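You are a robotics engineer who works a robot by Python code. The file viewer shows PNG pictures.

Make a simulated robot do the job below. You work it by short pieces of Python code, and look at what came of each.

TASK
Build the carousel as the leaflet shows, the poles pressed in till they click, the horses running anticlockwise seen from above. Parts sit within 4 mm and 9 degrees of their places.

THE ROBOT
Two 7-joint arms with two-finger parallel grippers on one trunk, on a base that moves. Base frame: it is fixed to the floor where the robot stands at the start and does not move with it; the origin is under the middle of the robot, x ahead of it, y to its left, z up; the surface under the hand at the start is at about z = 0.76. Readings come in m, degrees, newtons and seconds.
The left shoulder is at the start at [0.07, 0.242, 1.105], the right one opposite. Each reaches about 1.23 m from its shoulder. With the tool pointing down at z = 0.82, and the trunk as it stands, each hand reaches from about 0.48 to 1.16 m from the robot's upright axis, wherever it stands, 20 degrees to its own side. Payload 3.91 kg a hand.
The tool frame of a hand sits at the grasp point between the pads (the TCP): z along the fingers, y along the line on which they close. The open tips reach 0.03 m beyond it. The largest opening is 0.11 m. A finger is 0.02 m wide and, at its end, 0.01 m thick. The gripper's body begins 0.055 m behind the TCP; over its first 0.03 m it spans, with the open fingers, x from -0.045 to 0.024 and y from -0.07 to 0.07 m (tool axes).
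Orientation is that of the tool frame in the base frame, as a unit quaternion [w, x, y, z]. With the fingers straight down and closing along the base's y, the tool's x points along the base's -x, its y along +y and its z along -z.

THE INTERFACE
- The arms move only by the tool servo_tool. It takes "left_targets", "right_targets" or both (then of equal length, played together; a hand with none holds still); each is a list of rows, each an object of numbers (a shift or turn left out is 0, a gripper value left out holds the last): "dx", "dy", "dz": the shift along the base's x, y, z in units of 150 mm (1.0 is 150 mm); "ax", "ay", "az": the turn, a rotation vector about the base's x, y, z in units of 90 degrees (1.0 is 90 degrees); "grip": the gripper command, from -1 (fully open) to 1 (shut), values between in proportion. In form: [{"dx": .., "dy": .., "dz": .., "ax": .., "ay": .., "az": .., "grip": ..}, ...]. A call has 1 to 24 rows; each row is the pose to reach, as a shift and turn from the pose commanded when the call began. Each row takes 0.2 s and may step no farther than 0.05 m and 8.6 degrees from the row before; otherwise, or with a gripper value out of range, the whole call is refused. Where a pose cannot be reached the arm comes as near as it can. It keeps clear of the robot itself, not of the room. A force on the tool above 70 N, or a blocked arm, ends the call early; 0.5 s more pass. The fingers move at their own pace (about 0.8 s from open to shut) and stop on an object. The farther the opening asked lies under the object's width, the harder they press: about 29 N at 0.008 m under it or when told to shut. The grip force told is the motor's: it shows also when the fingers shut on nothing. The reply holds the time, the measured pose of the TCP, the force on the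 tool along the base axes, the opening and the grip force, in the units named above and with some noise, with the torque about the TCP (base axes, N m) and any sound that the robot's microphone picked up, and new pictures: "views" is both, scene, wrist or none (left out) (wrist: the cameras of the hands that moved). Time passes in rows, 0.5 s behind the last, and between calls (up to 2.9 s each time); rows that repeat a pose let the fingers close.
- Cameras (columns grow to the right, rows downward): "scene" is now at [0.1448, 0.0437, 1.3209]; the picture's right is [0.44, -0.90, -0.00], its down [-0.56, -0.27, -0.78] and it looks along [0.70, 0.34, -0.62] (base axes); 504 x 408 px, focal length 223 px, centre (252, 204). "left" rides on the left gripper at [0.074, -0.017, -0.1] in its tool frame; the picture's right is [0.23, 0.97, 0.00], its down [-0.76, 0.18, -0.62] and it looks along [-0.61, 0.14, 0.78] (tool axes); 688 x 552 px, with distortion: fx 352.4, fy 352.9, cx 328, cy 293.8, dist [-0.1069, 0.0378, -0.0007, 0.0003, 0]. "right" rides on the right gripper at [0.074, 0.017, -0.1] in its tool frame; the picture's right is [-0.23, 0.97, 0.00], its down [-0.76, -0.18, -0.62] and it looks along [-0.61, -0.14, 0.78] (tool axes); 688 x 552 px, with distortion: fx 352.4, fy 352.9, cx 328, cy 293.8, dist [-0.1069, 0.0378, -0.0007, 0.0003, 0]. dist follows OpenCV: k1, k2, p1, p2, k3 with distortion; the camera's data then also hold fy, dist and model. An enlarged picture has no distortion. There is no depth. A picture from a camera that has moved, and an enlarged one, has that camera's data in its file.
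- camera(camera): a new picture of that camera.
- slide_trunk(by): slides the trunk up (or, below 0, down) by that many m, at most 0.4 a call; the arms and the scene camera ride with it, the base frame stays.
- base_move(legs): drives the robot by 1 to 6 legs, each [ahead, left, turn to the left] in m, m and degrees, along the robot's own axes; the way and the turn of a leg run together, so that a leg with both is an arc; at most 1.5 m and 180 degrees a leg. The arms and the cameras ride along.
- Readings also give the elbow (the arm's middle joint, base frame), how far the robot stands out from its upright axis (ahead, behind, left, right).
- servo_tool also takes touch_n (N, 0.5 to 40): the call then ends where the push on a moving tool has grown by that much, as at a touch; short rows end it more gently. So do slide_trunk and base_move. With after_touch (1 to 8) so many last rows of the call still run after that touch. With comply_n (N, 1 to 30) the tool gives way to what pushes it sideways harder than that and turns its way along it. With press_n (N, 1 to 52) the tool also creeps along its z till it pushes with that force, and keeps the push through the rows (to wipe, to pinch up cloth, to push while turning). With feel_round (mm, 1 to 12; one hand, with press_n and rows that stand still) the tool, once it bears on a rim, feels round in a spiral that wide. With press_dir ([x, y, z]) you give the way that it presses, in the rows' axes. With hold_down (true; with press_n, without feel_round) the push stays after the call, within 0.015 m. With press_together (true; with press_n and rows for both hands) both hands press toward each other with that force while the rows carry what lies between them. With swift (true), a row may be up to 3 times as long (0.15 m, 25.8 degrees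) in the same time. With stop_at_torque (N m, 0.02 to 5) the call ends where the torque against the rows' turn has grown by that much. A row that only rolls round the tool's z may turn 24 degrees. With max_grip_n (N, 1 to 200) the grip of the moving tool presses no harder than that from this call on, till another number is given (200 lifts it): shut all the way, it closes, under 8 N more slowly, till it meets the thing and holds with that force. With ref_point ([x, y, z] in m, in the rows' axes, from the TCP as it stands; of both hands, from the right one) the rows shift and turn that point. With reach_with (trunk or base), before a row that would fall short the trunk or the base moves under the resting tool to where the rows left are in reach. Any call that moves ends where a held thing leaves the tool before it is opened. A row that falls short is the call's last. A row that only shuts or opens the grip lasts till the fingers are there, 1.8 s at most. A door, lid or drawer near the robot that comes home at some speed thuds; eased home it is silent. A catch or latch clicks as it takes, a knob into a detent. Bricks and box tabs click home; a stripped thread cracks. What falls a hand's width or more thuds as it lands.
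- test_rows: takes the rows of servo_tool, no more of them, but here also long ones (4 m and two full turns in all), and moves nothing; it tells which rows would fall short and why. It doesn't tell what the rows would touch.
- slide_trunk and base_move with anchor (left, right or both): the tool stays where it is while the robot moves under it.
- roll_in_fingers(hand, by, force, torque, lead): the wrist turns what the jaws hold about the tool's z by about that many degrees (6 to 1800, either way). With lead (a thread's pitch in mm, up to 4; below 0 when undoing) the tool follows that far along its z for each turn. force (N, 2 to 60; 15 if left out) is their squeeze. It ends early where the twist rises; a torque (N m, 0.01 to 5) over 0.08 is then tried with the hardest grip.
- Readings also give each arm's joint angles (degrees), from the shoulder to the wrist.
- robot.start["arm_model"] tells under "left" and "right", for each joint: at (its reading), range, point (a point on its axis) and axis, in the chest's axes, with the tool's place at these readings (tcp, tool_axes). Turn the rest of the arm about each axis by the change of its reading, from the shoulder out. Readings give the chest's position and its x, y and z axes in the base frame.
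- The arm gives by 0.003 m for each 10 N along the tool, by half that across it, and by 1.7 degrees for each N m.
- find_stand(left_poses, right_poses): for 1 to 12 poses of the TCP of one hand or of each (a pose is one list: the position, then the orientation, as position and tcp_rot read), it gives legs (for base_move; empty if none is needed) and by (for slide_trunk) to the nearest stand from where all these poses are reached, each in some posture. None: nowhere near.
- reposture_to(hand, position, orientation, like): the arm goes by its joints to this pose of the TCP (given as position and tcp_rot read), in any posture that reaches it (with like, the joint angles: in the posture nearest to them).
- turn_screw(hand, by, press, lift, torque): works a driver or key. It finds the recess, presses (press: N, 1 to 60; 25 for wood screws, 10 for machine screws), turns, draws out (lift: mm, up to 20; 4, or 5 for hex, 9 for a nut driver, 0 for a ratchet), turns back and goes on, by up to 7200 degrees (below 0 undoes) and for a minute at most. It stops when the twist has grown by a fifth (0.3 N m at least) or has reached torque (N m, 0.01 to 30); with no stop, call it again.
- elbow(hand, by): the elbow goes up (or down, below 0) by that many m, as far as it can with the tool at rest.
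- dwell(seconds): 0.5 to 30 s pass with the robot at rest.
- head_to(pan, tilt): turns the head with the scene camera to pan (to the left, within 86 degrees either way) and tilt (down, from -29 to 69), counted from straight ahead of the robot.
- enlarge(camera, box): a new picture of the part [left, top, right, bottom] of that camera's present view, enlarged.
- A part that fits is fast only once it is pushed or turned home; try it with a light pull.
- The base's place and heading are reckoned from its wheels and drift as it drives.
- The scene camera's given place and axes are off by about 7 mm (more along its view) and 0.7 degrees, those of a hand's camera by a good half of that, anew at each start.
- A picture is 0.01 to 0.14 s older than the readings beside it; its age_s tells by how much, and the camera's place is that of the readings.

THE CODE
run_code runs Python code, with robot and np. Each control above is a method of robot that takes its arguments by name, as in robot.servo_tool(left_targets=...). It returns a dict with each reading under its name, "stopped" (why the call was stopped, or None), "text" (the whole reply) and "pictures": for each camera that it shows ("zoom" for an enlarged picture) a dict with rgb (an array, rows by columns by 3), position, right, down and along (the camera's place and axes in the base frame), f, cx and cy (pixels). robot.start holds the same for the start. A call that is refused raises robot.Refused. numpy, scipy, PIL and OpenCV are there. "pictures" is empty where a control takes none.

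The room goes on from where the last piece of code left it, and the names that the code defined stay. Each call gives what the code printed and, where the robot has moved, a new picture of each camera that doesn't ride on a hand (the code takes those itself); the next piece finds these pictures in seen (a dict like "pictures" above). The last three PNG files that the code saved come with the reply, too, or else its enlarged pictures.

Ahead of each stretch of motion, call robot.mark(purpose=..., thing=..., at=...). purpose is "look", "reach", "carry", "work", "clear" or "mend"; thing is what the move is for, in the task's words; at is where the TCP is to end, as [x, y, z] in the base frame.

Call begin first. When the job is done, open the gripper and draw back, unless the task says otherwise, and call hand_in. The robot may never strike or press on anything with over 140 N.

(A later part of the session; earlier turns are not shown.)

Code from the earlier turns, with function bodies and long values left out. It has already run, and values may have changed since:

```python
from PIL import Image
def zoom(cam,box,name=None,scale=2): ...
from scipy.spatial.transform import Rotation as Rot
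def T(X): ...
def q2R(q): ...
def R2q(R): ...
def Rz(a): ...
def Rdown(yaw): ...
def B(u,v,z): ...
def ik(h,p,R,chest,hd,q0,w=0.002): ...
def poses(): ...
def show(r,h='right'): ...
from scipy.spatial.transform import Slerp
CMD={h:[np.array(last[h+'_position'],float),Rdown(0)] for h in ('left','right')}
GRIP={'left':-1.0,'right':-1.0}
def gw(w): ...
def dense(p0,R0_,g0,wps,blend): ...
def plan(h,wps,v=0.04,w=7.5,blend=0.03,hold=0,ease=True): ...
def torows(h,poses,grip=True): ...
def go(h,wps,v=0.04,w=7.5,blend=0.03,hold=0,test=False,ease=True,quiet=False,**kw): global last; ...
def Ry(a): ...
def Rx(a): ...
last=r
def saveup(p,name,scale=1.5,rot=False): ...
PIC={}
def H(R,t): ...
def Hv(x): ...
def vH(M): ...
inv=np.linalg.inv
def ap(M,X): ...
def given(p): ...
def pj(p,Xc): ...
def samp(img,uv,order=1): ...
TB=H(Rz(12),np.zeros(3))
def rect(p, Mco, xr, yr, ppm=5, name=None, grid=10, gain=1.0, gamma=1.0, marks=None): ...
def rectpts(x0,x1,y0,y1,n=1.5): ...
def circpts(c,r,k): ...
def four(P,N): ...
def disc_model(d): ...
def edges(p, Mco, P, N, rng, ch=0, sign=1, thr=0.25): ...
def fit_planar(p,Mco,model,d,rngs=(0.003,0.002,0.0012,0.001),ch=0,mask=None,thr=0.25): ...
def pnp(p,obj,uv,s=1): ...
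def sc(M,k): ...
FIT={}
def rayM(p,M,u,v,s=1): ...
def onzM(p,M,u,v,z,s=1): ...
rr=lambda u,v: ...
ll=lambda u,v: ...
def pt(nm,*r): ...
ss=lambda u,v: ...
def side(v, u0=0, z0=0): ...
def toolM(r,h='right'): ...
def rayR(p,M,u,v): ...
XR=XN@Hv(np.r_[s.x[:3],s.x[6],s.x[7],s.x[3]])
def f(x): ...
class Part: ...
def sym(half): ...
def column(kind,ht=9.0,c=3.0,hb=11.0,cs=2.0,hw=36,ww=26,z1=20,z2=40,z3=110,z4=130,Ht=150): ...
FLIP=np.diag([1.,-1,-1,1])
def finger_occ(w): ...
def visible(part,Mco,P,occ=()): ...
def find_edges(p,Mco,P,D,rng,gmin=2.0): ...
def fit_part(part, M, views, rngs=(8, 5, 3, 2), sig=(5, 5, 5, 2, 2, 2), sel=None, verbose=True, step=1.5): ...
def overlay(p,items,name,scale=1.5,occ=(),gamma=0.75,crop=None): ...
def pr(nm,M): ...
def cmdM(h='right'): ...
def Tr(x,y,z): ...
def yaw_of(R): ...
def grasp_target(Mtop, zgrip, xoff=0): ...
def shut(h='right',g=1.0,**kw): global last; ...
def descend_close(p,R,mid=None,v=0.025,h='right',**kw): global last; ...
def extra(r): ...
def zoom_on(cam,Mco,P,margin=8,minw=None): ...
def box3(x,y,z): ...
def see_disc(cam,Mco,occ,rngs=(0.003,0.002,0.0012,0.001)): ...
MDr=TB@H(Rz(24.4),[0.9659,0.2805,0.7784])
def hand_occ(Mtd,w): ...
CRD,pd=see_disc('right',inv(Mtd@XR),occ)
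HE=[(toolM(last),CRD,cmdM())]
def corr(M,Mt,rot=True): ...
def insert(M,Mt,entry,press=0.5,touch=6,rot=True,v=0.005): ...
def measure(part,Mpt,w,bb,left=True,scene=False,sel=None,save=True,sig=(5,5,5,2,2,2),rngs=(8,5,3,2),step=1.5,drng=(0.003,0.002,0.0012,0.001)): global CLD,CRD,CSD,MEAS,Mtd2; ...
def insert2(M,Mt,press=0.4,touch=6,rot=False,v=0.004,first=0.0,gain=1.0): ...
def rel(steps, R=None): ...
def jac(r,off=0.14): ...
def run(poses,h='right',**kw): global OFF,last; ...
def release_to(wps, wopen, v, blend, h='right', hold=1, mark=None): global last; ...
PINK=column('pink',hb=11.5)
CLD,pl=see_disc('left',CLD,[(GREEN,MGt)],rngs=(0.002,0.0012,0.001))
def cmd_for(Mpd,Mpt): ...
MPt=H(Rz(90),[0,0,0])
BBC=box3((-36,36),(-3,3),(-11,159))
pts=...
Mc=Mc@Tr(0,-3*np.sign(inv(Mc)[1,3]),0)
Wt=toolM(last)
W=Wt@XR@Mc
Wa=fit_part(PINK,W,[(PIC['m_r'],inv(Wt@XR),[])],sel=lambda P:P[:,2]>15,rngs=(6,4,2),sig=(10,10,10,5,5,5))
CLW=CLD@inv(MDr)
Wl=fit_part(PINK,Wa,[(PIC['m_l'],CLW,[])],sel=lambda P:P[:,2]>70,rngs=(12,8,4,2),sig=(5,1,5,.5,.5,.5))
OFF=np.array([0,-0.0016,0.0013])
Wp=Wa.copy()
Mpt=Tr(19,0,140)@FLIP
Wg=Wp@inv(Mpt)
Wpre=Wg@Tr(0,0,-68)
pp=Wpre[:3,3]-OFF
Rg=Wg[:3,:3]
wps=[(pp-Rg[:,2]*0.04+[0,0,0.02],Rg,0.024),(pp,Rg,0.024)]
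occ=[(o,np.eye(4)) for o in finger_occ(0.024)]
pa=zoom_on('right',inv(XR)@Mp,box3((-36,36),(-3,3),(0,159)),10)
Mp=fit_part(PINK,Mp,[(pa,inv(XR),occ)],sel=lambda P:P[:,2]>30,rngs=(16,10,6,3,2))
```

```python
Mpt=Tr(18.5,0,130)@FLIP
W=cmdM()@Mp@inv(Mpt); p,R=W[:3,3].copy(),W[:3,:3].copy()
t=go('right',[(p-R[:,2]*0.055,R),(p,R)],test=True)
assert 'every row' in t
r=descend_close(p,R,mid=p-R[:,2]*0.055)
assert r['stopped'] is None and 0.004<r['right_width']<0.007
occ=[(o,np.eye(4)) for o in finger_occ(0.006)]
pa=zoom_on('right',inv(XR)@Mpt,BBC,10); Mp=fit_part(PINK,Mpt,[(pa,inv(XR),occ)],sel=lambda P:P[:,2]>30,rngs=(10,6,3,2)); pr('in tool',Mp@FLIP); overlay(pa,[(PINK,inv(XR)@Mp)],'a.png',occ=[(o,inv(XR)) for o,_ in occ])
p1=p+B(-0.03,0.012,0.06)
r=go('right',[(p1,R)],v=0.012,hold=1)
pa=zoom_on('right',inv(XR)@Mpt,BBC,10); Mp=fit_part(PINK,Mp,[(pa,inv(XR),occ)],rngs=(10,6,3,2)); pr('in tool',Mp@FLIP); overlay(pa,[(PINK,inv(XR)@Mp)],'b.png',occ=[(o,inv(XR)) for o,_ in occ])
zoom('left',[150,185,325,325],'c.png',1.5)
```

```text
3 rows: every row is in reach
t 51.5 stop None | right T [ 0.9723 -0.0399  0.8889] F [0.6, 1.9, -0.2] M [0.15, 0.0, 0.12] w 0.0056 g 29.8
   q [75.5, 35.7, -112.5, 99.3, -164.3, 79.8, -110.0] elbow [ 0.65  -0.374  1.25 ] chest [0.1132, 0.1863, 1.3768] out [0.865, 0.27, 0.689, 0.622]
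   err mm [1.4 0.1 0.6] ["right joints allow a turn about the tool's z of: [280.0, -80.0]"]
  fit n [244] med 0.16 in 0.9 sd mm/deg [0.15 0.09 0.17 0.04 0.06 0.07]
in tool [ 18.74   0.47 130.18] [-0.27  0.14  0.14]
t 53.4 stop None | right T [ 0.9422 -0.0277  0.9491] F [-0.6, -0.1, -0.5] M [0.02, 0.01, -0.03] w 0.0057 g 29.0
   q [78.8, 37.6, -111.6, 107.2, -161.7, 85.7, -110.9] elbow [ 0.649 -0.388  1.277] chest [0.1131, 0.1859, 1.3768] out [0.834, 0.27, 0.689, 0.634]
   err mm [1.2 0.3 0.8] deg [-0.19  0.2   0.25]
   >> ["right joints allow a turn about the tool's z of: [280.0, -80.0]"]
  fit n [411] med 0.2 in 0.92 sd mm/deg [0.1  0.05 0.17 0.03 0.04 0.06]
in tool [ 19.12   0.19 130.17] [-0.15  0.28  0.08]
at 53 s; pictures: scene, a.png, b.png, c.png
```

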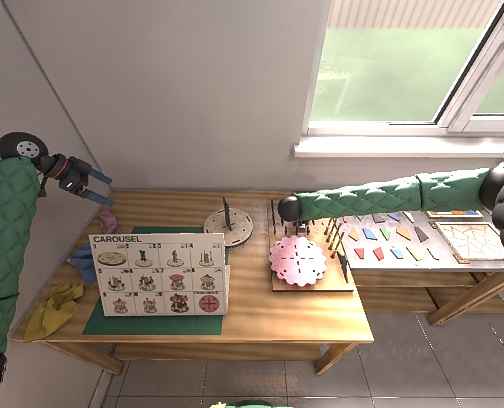

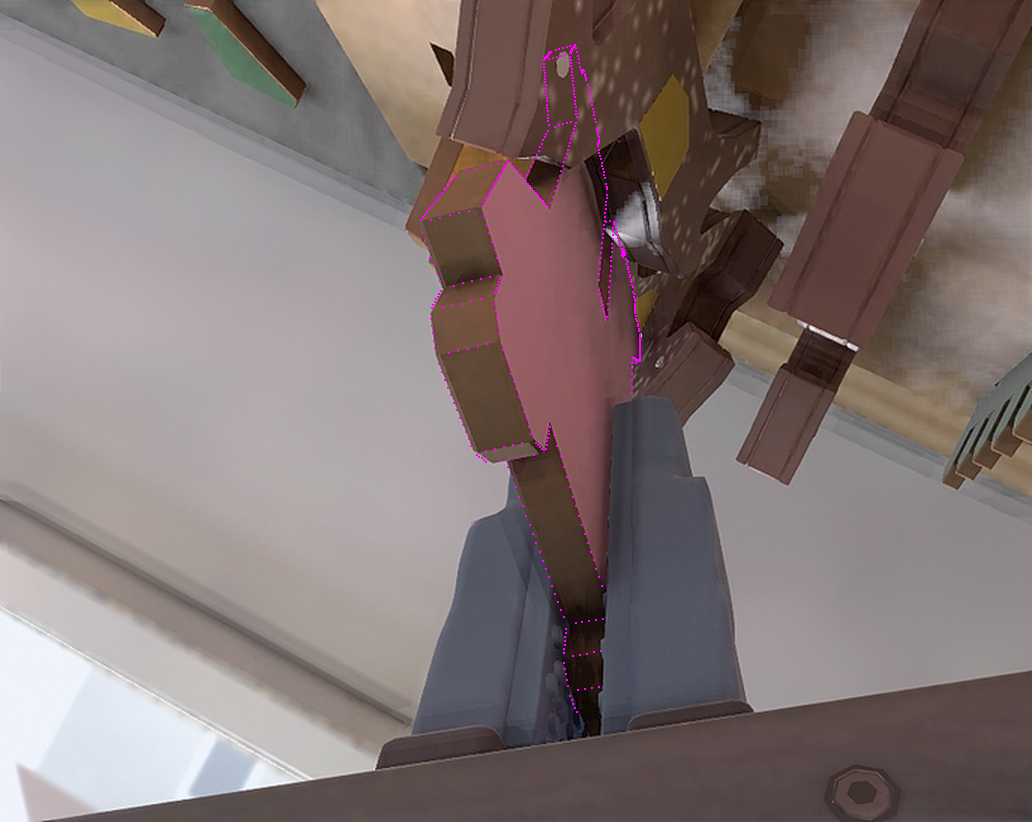

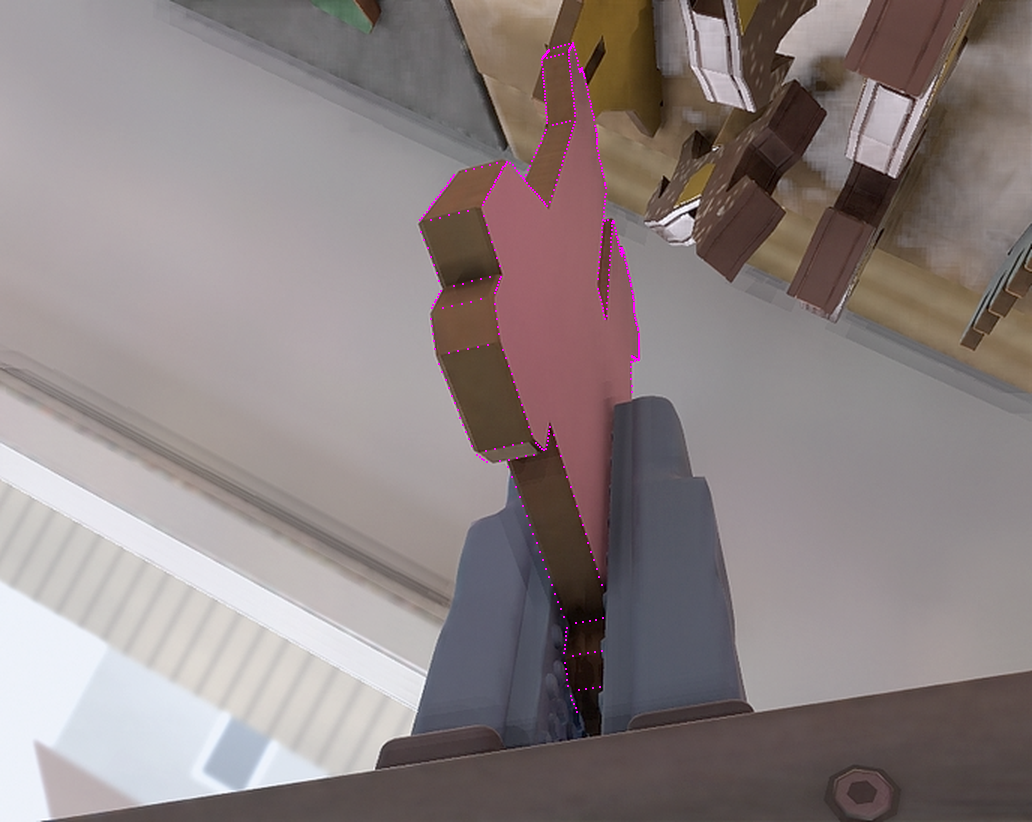

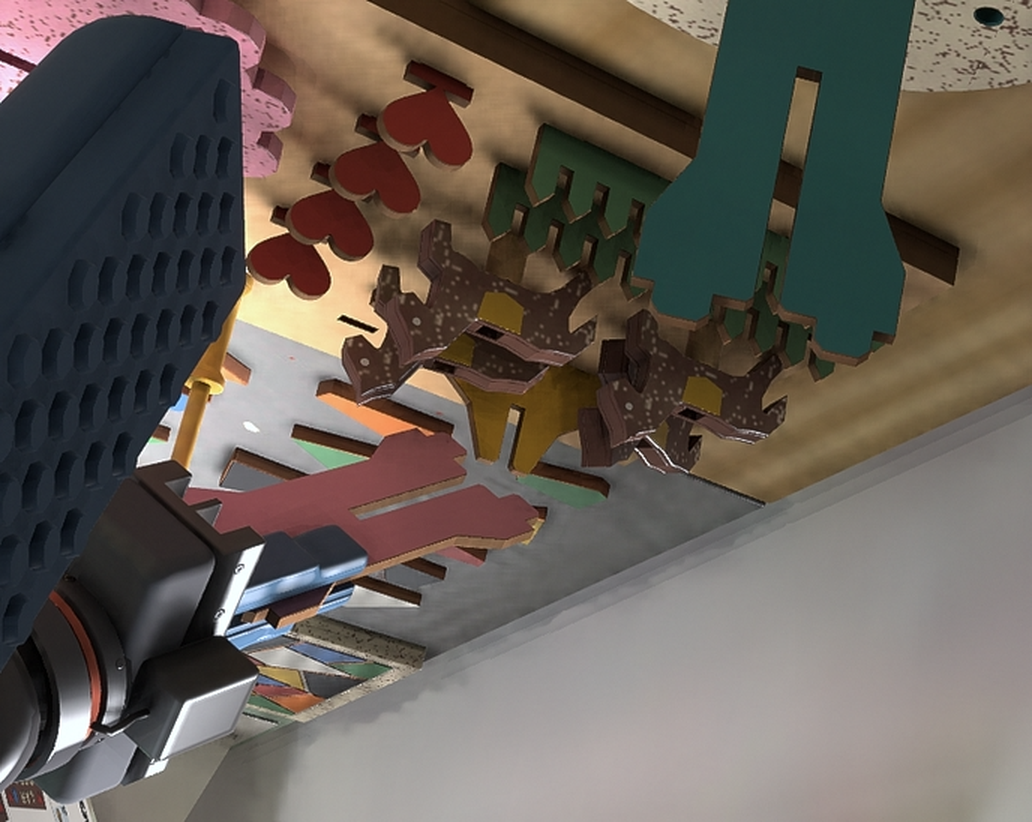

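```python
Mpt=Mp
ph,Rp=cmd_for(Tr(0,0,166)@MPt,Mpt); p0,R0_=CMD['right']
Rm=Slerp([0,1],Rot.from_matrix([R0_,Rp]))(0.45).as_matrix()
wps=[(B(0.945,0.03,1.06),Rm),(ph+[0,0,0.04],Rp),(ph,Rp)]
for p,R,g in plan('right',wps,v=[0.025,0.03,0.015],w=6,blend=[0.05,0.03]):
    c=ap(H(R,p)@Mpt,box3((-36,36),(0,),(-11,))); print(T(p).round(3),T(c[0]).round(3),T(c[1]).round(3))
go('right',wps,test=True)
```

```text
[ 0.941 -0.023  0.957] [ 1.052 -0.07   0.882] [ 1.001 -0.1    0.841]
[ 0.942 -0.015  0.972] [ 1.047 -0.067  0.891] [ 0.993 -0.09   0.851]
[ 0.942 -0.008  0.987] [ 1.042 -0.063  0.901] [ 0.984 -0.079  0.86 ]
[0.943 0.    1.002] [ 1.036 -0.058  0.911] [ 0.977 -0.067  0.87 ]
[0.943 0.008 1.017] [ 1.029 -0.052  0.92 ] [ 0.969 -0.054  0.881]
[0.944 0.016 1.031] [ 1.023 -0.044  0.929] [ 0.962 -0.039  0.891]
[0.945 0.026 1.043] [ 1.017 -0.034  0.935] [ 0.955 -0.022  0.899]
[0.946 0.038 1.053] [ 1.01  -0.021  0.941] [ 0.95  -0.002  0.907]
[0.949 0.059 1.065] [1.006 0.001 0.948] [0.946 0.028 0.917]
[0.952 0.084 1.073] [1.001 0.028 0.951] [0.944 0.061 0.923]
[0.955 0.109 1.079] [0.997 0.057 0.953] [0.942 0.096 0.928]
[0.958 0.135 1.084] [0.994 0.087 0.955] [0.941 0.132 0.934]
[0.961 0.16  1.09 ] [0.99  0.118 0.958] [0.942 0.168 0.94 ]
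[0.964 0.186 1.096] [0.987 0.149 0.961] [0.943 0.204 0.948]
[0.967 0.212 1.102] [0.985 0.181 0.964] [0.944 0.24  0.955]
[0.971 0.237 1.108] [0.983 0.213 0.969] [0.947 0.276 0.964]
[0.973 0.256 1.108] [0.98  0.24  0.967] [0.95  0.305 0.967]
[0.974 0.264 1.097] [0.981 0.248 0.956] [0.951 0.314 0.956]
[0.974 0.264 1.082] [0.981 0.248 0.941] [0.951 0.314 0.941]
[0.974 0.264 1.075] [0.981 0.248 0.933] [0.951 0.314 0.933]
15 rows: every row is in reach
at 53 s; pictures: scene
```

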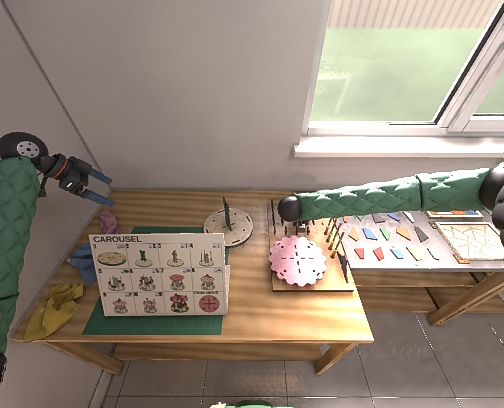

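```python
robot.mark(purpose='carry',thing='pink column plate',at=(ph-[0,0,0.166]).tolist())
r=go('right',wps,v=[0.025,0.03,0.015],w=6,blend=[0.05,0.03],hold=1)
assert r['stopped'] is None
M,Mpt=measure(PINK,Mpt,0.006,BBC,drng=(0.005,0.003,0.002,0.001),rngs=(12,8,5,3,2)); pr('part',M@inv(MPt)); pr('in tool',Mpt@FLIP)
zoom('scene',[180,95,290,215],'c.png',2)
```

```text
t 58.5 stop None | right T [0.9733 0.2621 1.0742] F [-0.1, 0.3, -0.4] M [0.03, 0.0, 0.02] w 0.0057 g 28.6
   q [72.4, 13.4, -75.6, 81.7, -109.5, 97.2, -50.0] elbow [ 0.72  -0.177  1.223] chest [0.114, 0.1871, 1.3768] out [0.898, 0.27, 0.691, 0.417]
   err mm [-0.2 -2.1 -0.5] deg [-0.1  -0.26  0.44]
   >> ["right joints allow a turn about the tool's z of: [230.0, -120.0]"]
  disc right n 190 med 0.14
  tool vision-reading (disc axes) [ 2.64  0.41 -0.19] [-0.07  0.2   0.02]
  disc left n 225 med 0.11
  fit n [376, 369] med 0.25 in 0.88 sd mm/deg [0.07 0.03 0.1  0.02 0.03 0.05]
part [  1.23  -1.66 164.44] [-0.22 -0.01  0.57]
in tool [ 19.07   0.13 130.99] [-0.21  0.36 -0.02]
at 58 s; pictures: scene, a.png, b.png, c.png
```

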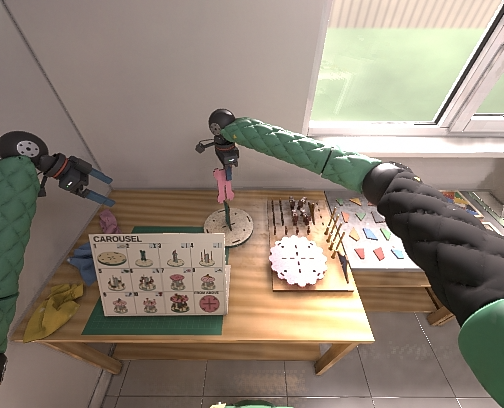

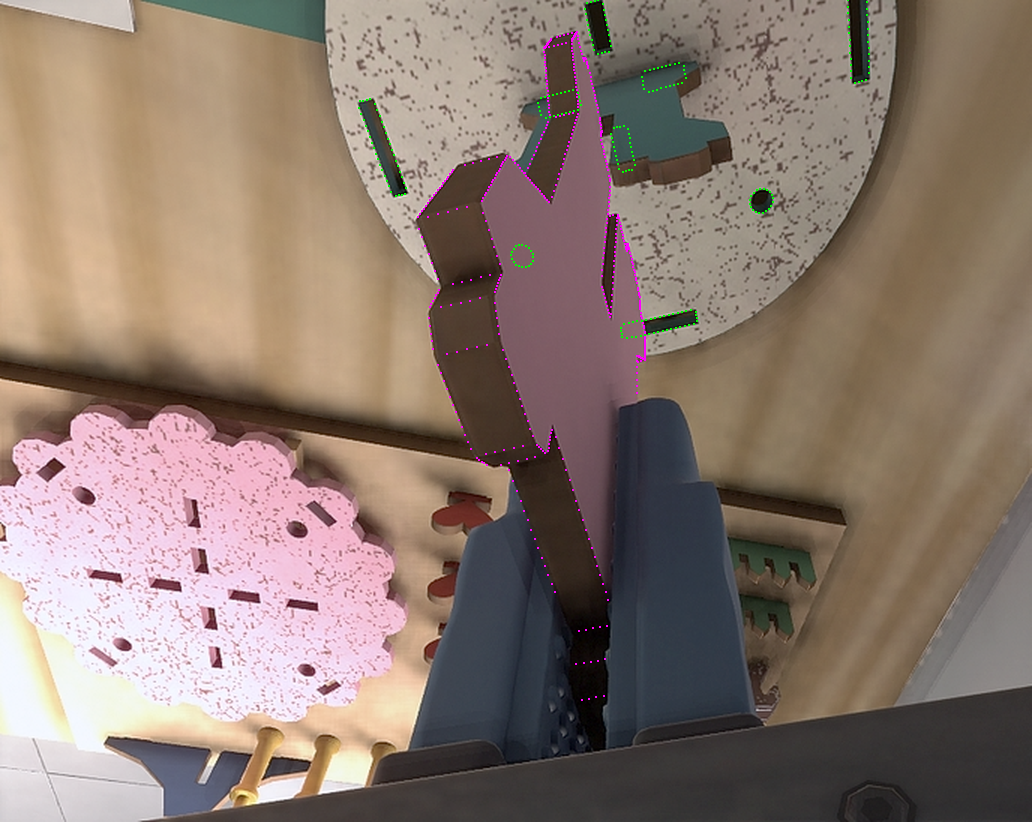

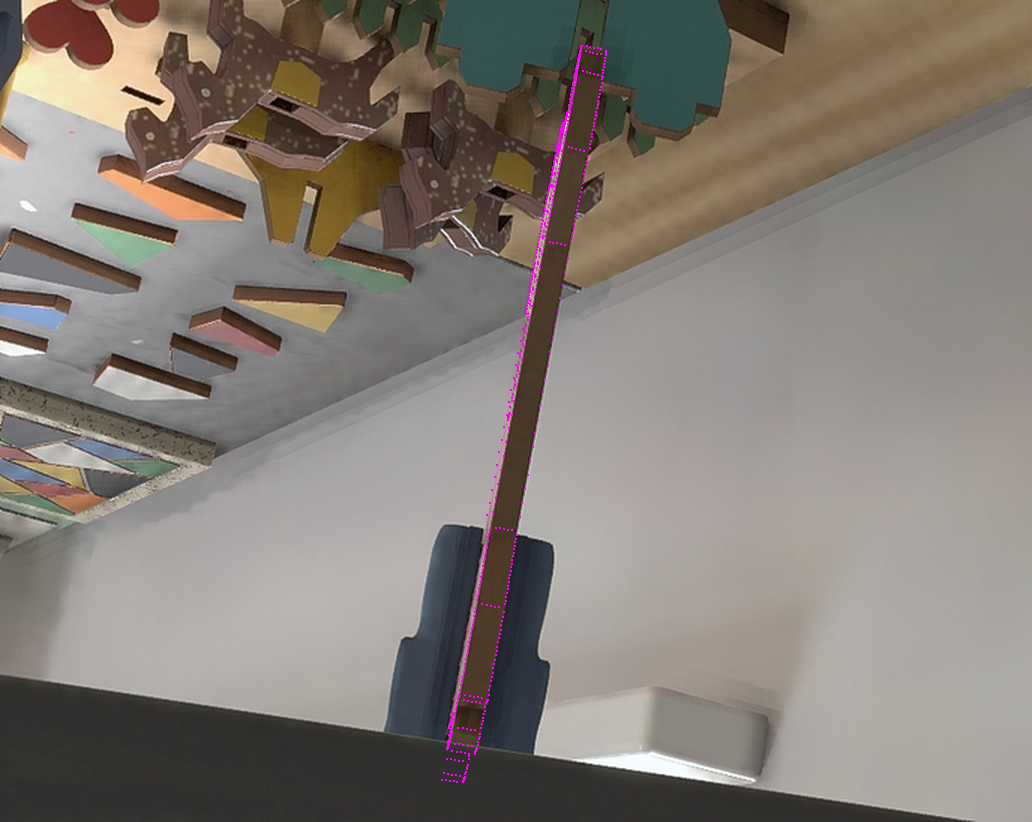

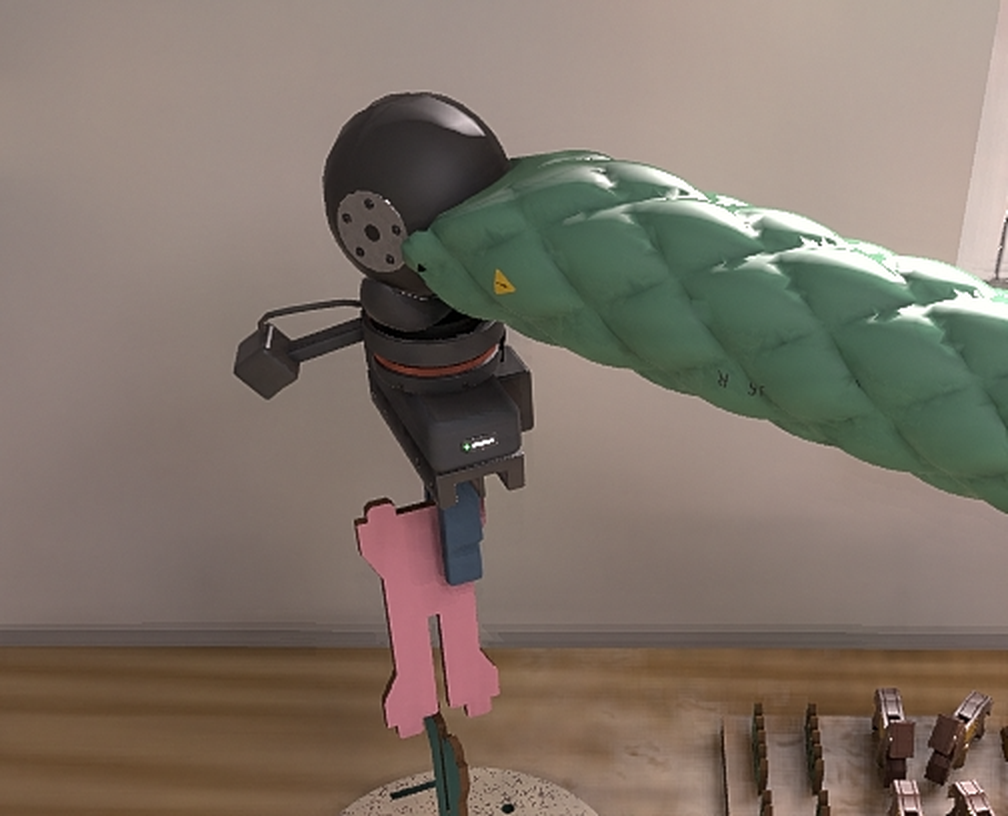

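```python
def lower(M,Mt,zend,touch=5,v=0.012,align=4,rot=True):
    # bring the part from M to zend mm above Mt, aligning within the first few mm
    p,R=corr(M,Mt,rot); up=np.array([0,0,1e-3]); h0=(CMD['right'][0]-p)[2]*1000; g=GRIP['right']
    z1=max(zend,h0-align); poses=[(p+z1*up,R,g)]*2
    n=int(np.ceil((z1-zend)/(v*1000))); poses+=[(p+(z1+(zend-z1)*(i+1)/n)*up,R,g) for i in range(n)]; poses+=[poses[-1]]
    return run(poses,touch_n=touch) if touch else run(poses)
r=lower(M,Tr(-0.1,0.2,0)@MPt,14.5,touch=5)
M,Mpt=measure(PINK,Mpt,0.006,BBC,drng=(0.004,0.002,0.0012,0.001),rngs=(8,5,3,2)); pr('part',M@inv(MPt)); pr('in tool',Mpt@FLIP)
def close_views(x,y,name='c.png',ppm=12,Mo=np.eye(4),left=True):
    z=zoom_on('right',CRD@Mo,box3(x,y,(0,12))); ims=[rect(z,CRD@Mo,x,y,ppm,grid=5,gamma=0.6)]
    if left: zl=zoom_on('left',CLD@Mo,box3(x,y,(0,12))); ims.append(rect(zl,CLD@Mo,x,y,ppm,grid=5,gamma=0.55))
    I=Image.new('RGB',(ims[0].width,sum(i.height for i in ims)))
    for k,i in enumerate(ims): I.paste(i,(0,k*ims[0].height))
    I.save(name)
close_views((-42,42),(-12,12),Mo=MPt)
```

```text
t 65.1 stop None | right T [0.9733 0.2638 0.9255] F [-0.2, -0.5, -0.5] M [-0.14, -0.03, 0.01] w 0.0057 g 28.8
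   q [64.5, 11.9, -79.2, 75.3, -116.0, 88.2, -52.7] elbow [ 0.695 -0.161  1.154] chest [0.1128, 0.188, 1.3781] out [0.897, 0.27, 0.69, 0.403]
   err mm [ 1.5 -0.6  0.8] []
  disc right n 118 med 0.2
  tool vision-reading (disc axes) [ 1.41  0.41 -0.98] [ 0.15  0.25 -0.04]
  disc left n 214 med 0.13
  fit n [309, 358] med 0.16 in 0.89 sd mm/deg [0.07 0.04 0.07 0.02 0.03 0.06]
part [ 1.15  0.53 16.03] [-0.04  0.02 -0.15]
in tool [ 19.09   0.16 129.99] [-0.13  0.28 -0.03]
at 65 s; pictures: scene, a.png, b.png, c.png
```

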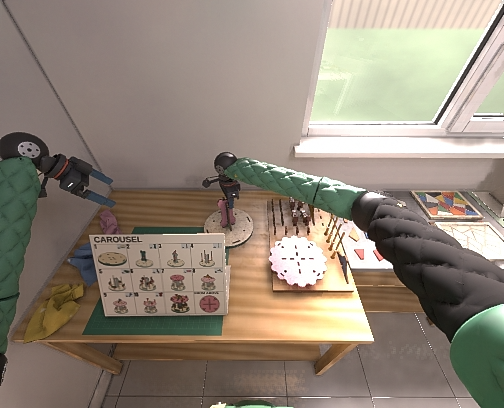

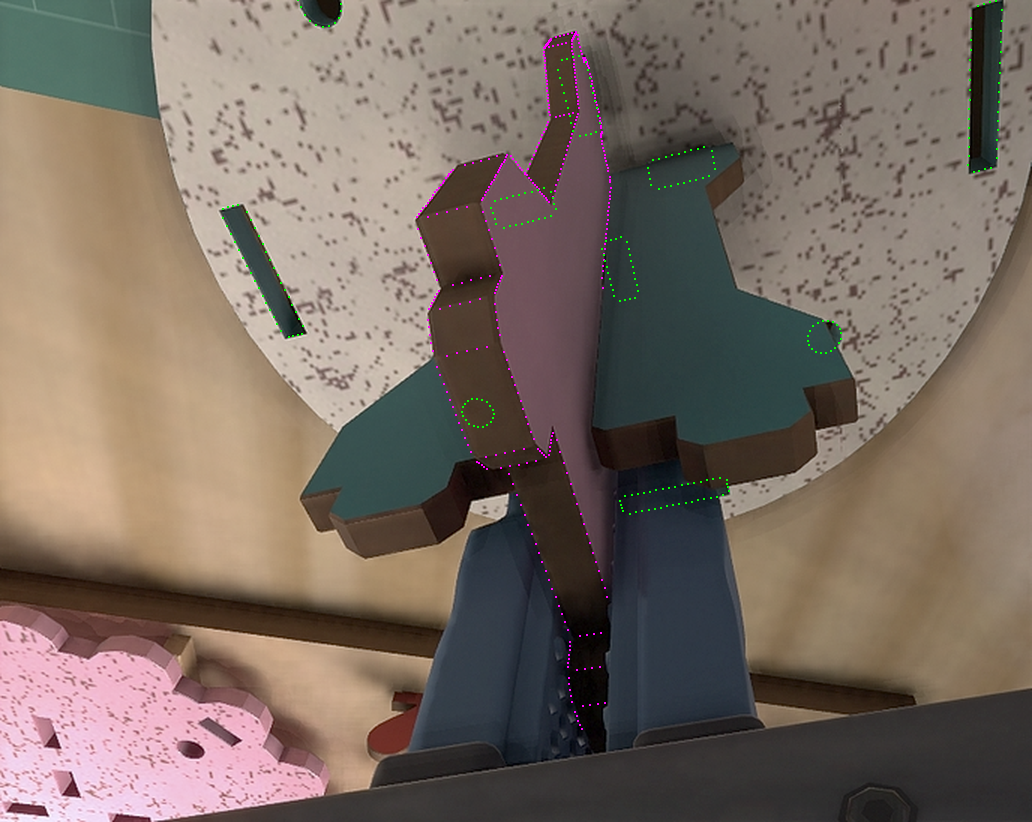

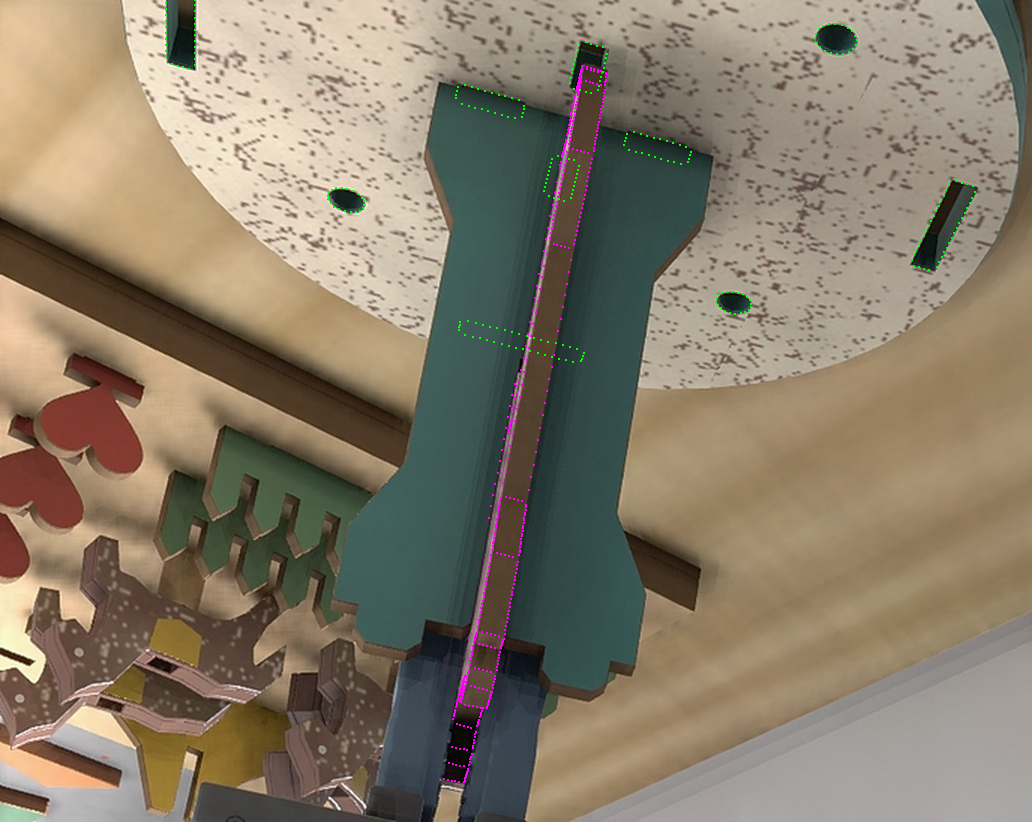

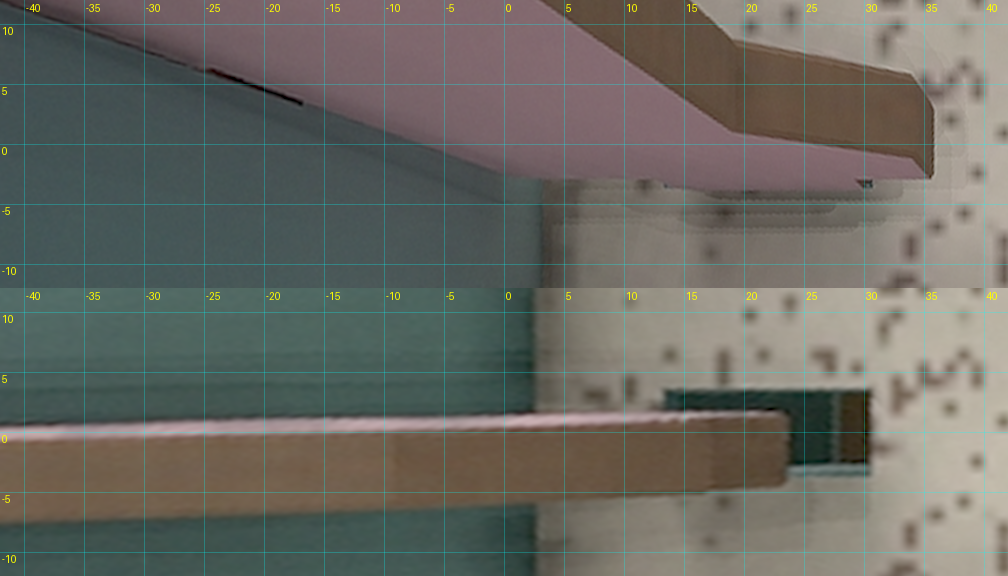

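```python
robot.mark(purpose='work',thing='pink column plate',at=(CMD['right'][0]-[0,0,0.016]).tolist())
xs=[-0.3,-0.5,-0.7,-1.0,-1.3,-1.6,-1.9,-2.2,-2.4,-2.4,-2.0,-1.6,-1.3,-1.3,-1.3,-1.3]
r=run(rel([(x,-0.3,0) for x in xs]),press_n=3)
M,Mpt=measure(PINK,Mpt,0.006,BBC,sel=lambda P:P[:,2]>0.5); pr('part',M@inv(MPt)); pr('left cam vs first',inv(FIT['l1_disc'][0])@CLD)
```

```text
t 68.5 stop None | right T [0.9712 0.2611 0.9215] F [0.2, 0.0, 5.9] M [-0.07, -0.03, 0.02] w 0.0057 g 28.8
   q [64.2, 12.0, -79.4, 75.4, -116.2, 87.7, -52.7] elbow [ 0.693 -0.165  1.155] chest [0.1124, 0.188, 1.3781] out [0.896, 0.27, 0.69, 0.404]
   err mm [ 0.9 -2.7  1.3] []
  disc right n 111 med 0.18
  tool vision-reading (disc axes) [ 3.07  1.79 -1.39] [ 0.    0.2  -0.08]
  disc left n 206 med 0.13
  fit n [279, 317] med 0.16 in 0.91 sd mm/deg [0.08 0.05 0.07 0.02 0.04 0.06]
part [ 0.37  0.49 11.63] [ 0.05 -0.24 -0.19]
left cam vs first [-0.07  0.03  0.17] [0.02 0.01 0.01]
at 69 s; pictures: scene, a.png, b.png
```

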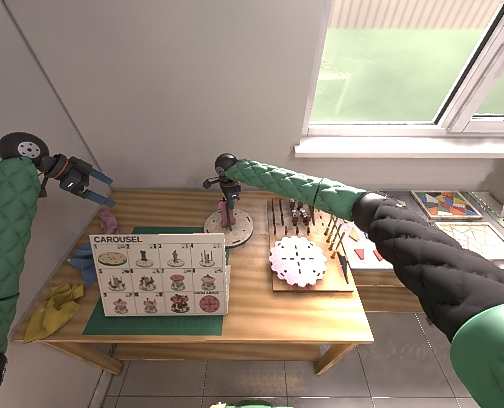

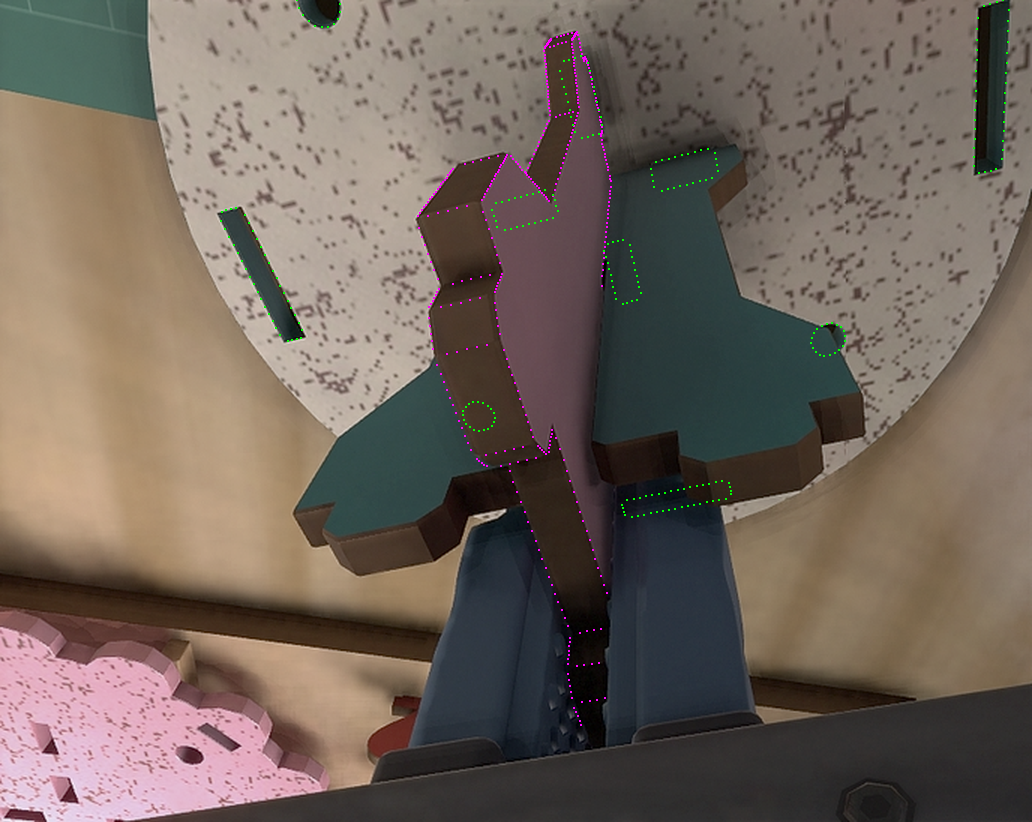

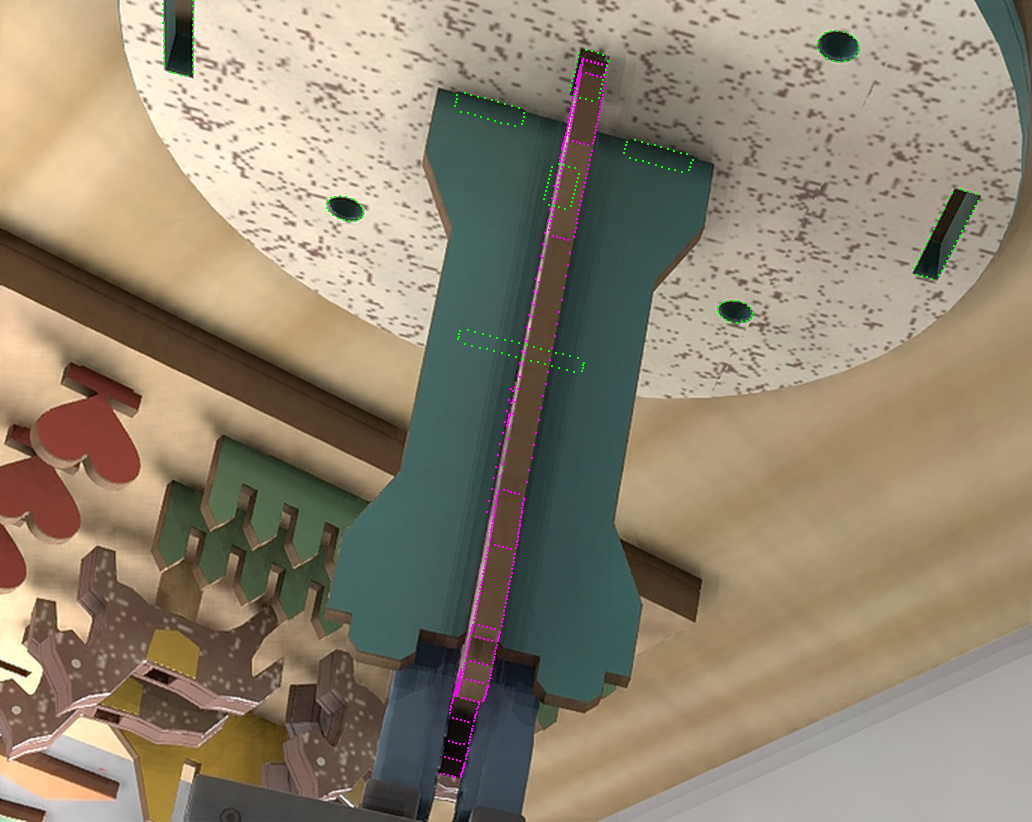

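```python
close_views((5,40),(-8,8),Mo=MPt,ppm=28,name='a.png')
print(inv(MPt)@inv(CLD)[:,3],inv(MPt)@inv(CRD)[:,3])
CSD=FIT['s0_disc'][0]
zs=zoom('scene',[188,192,272,260]); saveup(zs,'b.png',2)
print(MDr[:3,:3].T@np.array(last['right_moment']))
```

```text
[0.4954 0.0177 0.3989 1.    ] [ 0.0512 -0.0198  0.2378  1.    ]
[-0.0741  0.0174  0.02  ]
at 69 s; pictures: a.png, b.png
```

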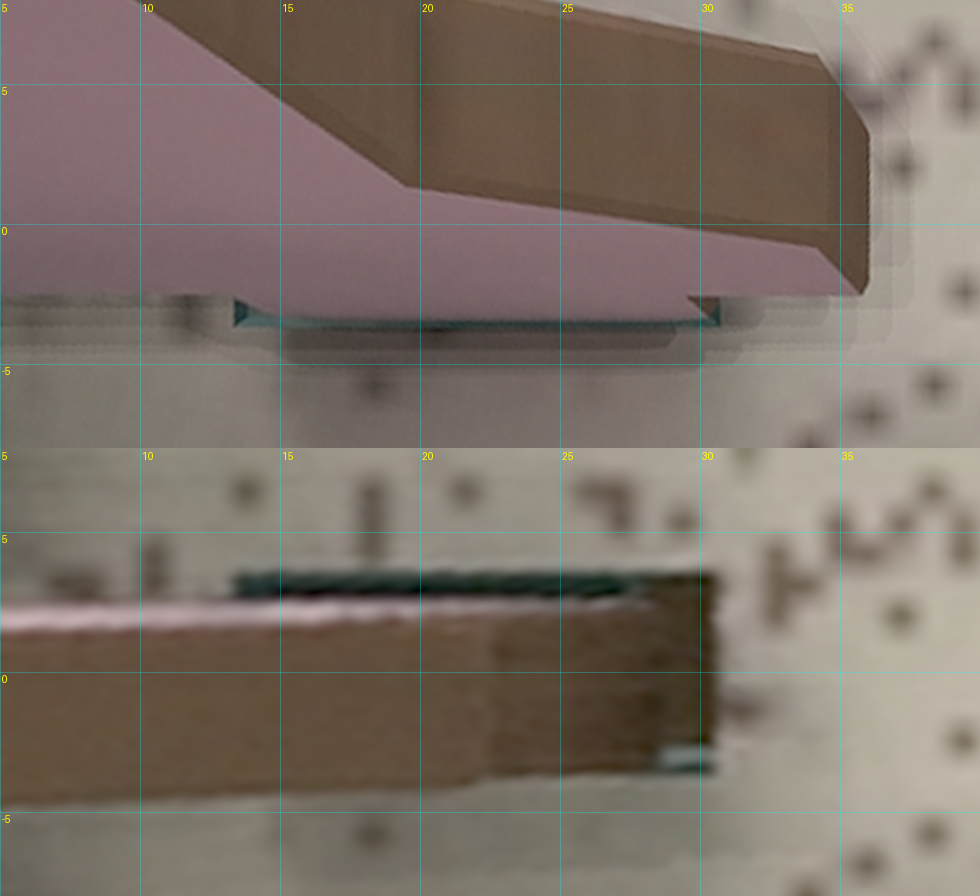

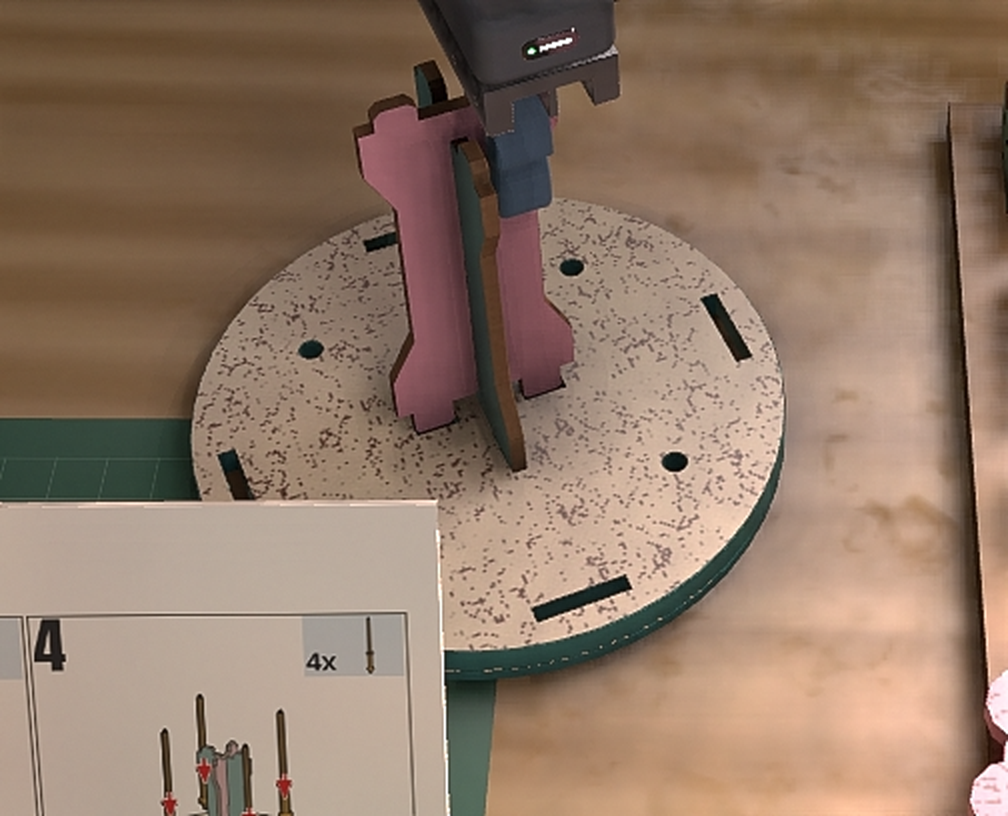

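```python
xs=[-0.2,-0.4,-0.6,-0.8,-1.0,-1.2,-1.4,-1.6,-1.8,-1.8,-1.4,-1.0,-0.6,-0.5,-0.5,-0.5,-0.5,-0.5]
r=run(rel([(x,-0.2,0) for x in xs]),press_n=2.5)
M,Mpt=measure(PINK,Mpt,0.006,BBC,sel=lambda P:P[:,2]>0.5); pr('part',M@inv(MPt)); pr('left cam vs first',inv(FIT['l1_disc'][0])@CLD)
```

```text
t 72.3 stop None | right T [0.9729 0.2628 0.9186] F [1.2, -0.8, 2.8] M [-0.05, -0.08, 0.01] w 0.0057 g 29.0
   q [64.2, 12.0, -79.5, 75.2, -116.1, 87.7, -52.7] elbow [ 0.692 -0.162  1.153] chest [0.1126, 0.1879, 1.3781] out [0.896, 0.27, 0.69, 0.404]
   err mm [ 2.5 -0.3  1.3] []
  disc right n 117 med 0.17
  tool vision-reading (disc axes) [ 0.63  0.78 -0.32] [-0.07  0.14 -0.14]
  disc left n 204 med 0.13
  fit n [281, 303] med 0.15 in 0.92 sd mm/deg [0.08 0.05 0.07 0.02 0.04 0.06]
part [-0.22  0.21  9.99] [-0.04 -0.04 -0.31]
left cam vs first [-0.09  0.08  0.21] [0.02 0.01 0.  ]
at 72 s; pictures: scene, a.png, b.png
```

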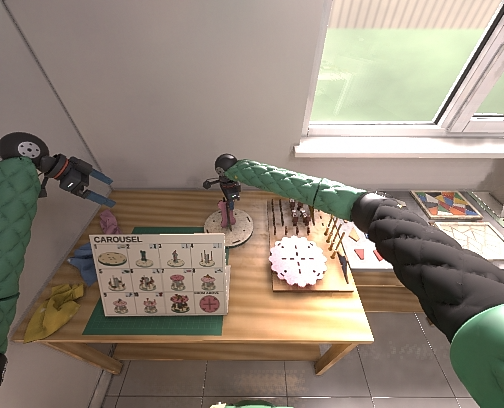

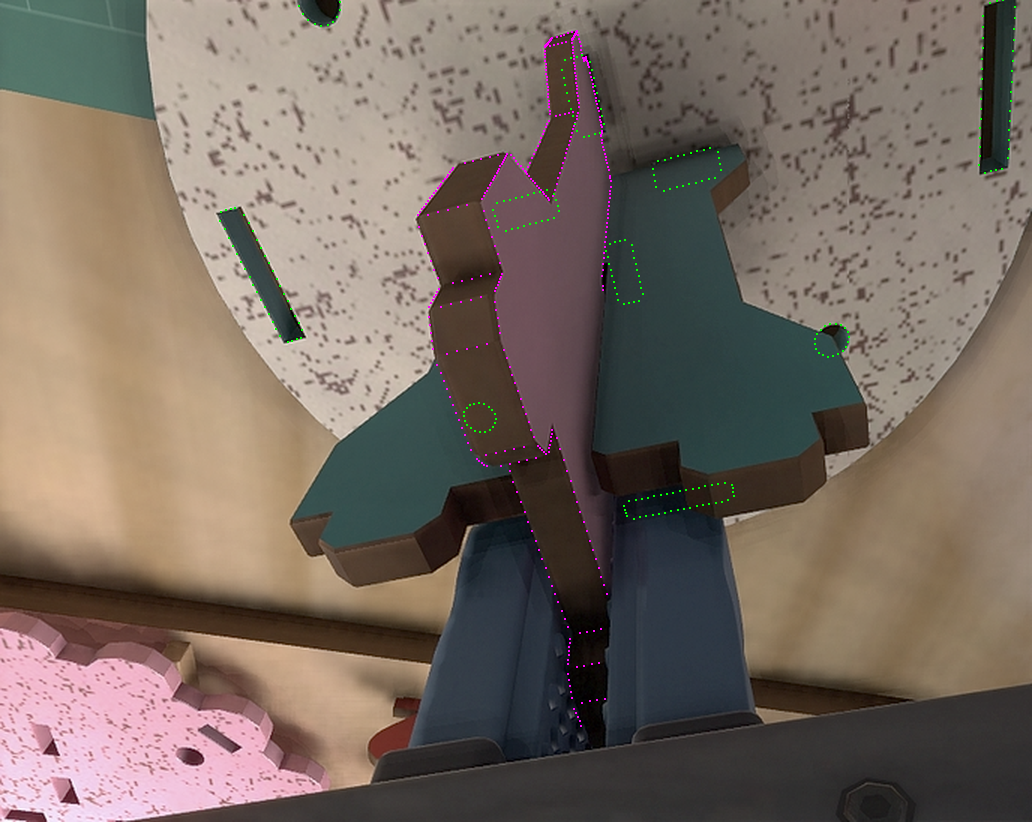

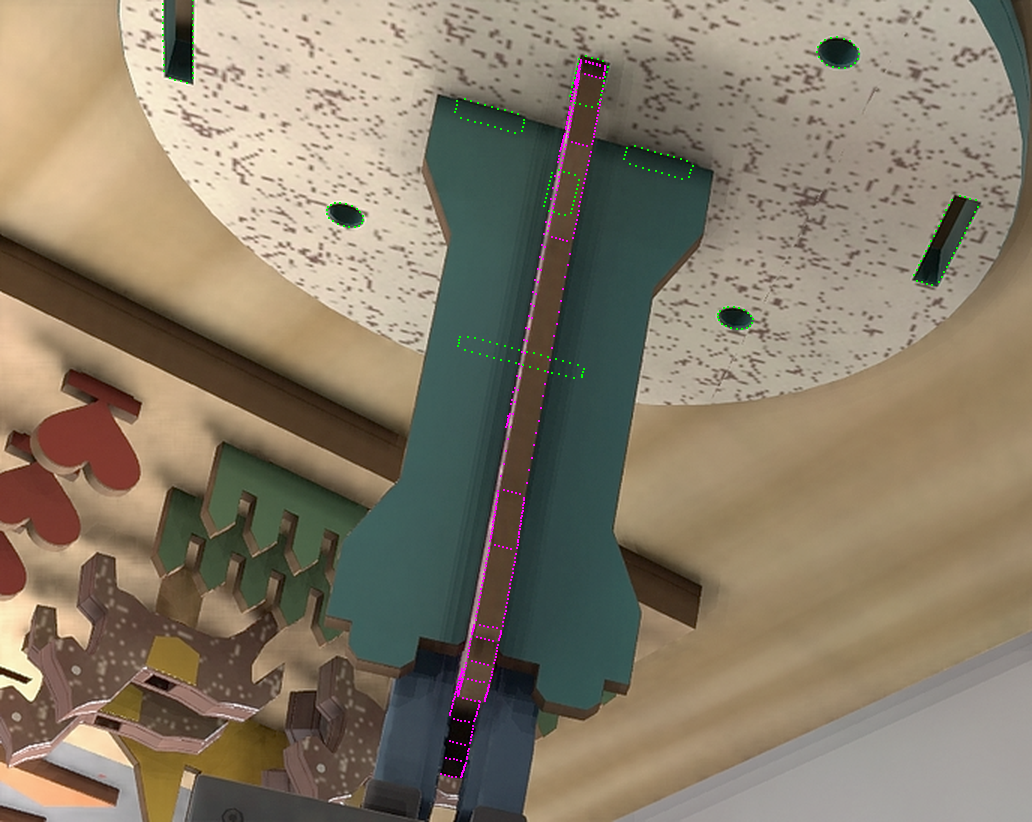

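```python
r=run(rel([(0.1,-0.4,-0.5),(0.1,-0.6,-2.5),(0.1,-0.6,-5),(0.1,-0.6,-7.5),(0.1,-0.6,-9.2),(0.1,-0.6,-10.2),(0.1,-0.6,-10.2),(0.1,-0.6,-10.2)]),touch_n=10)
M,Mpt=measure(PINK,Mpt,0.006,BBC,sel=lambda P:P[:,2]>0.5); pr('part',M@inv(MPt)); pr('left cam vs first',inv(FIT['l1_disc'][0])@CLD)
```

```text
t 74.1 stop None | right T [0.9714 0.2611 0.9099] F [1.2, 0.3, 2.4] M [0.05, -0.1, 0.03] w 0.0057 g 29.1
   q [63.8, 11.9, -79.8, 74.7, -116.4, 86.9, -53.0] elbow [ 0.689 -0.162  1.149] chest [0.1126, 0.188, 1.3781] out [0.896, 0.27, 0.691, 0.403]
   err mm [ 1.  -1.8  2.8] []
  disc right n 116 med 0.16
  tool vision-reading (disc axes) [ 2.43  1.16 -1.73] [-0.02  0.13 -0.13]
  disc left n 200 med 0.14
  fit n [275, 307] med 0.16 in 0.95 sd mm/deg [0.08 0.05 0.07 0.02 0.04 0.07]
part [-0.24 -0.15 -0.13] [ 0.01 -0.12 -0.31]
left cam vs first [-0.05  0.02  0.17] [0.02 0.01 0.  ]
at 74 s; pictures: scene, a.png, b.png
```

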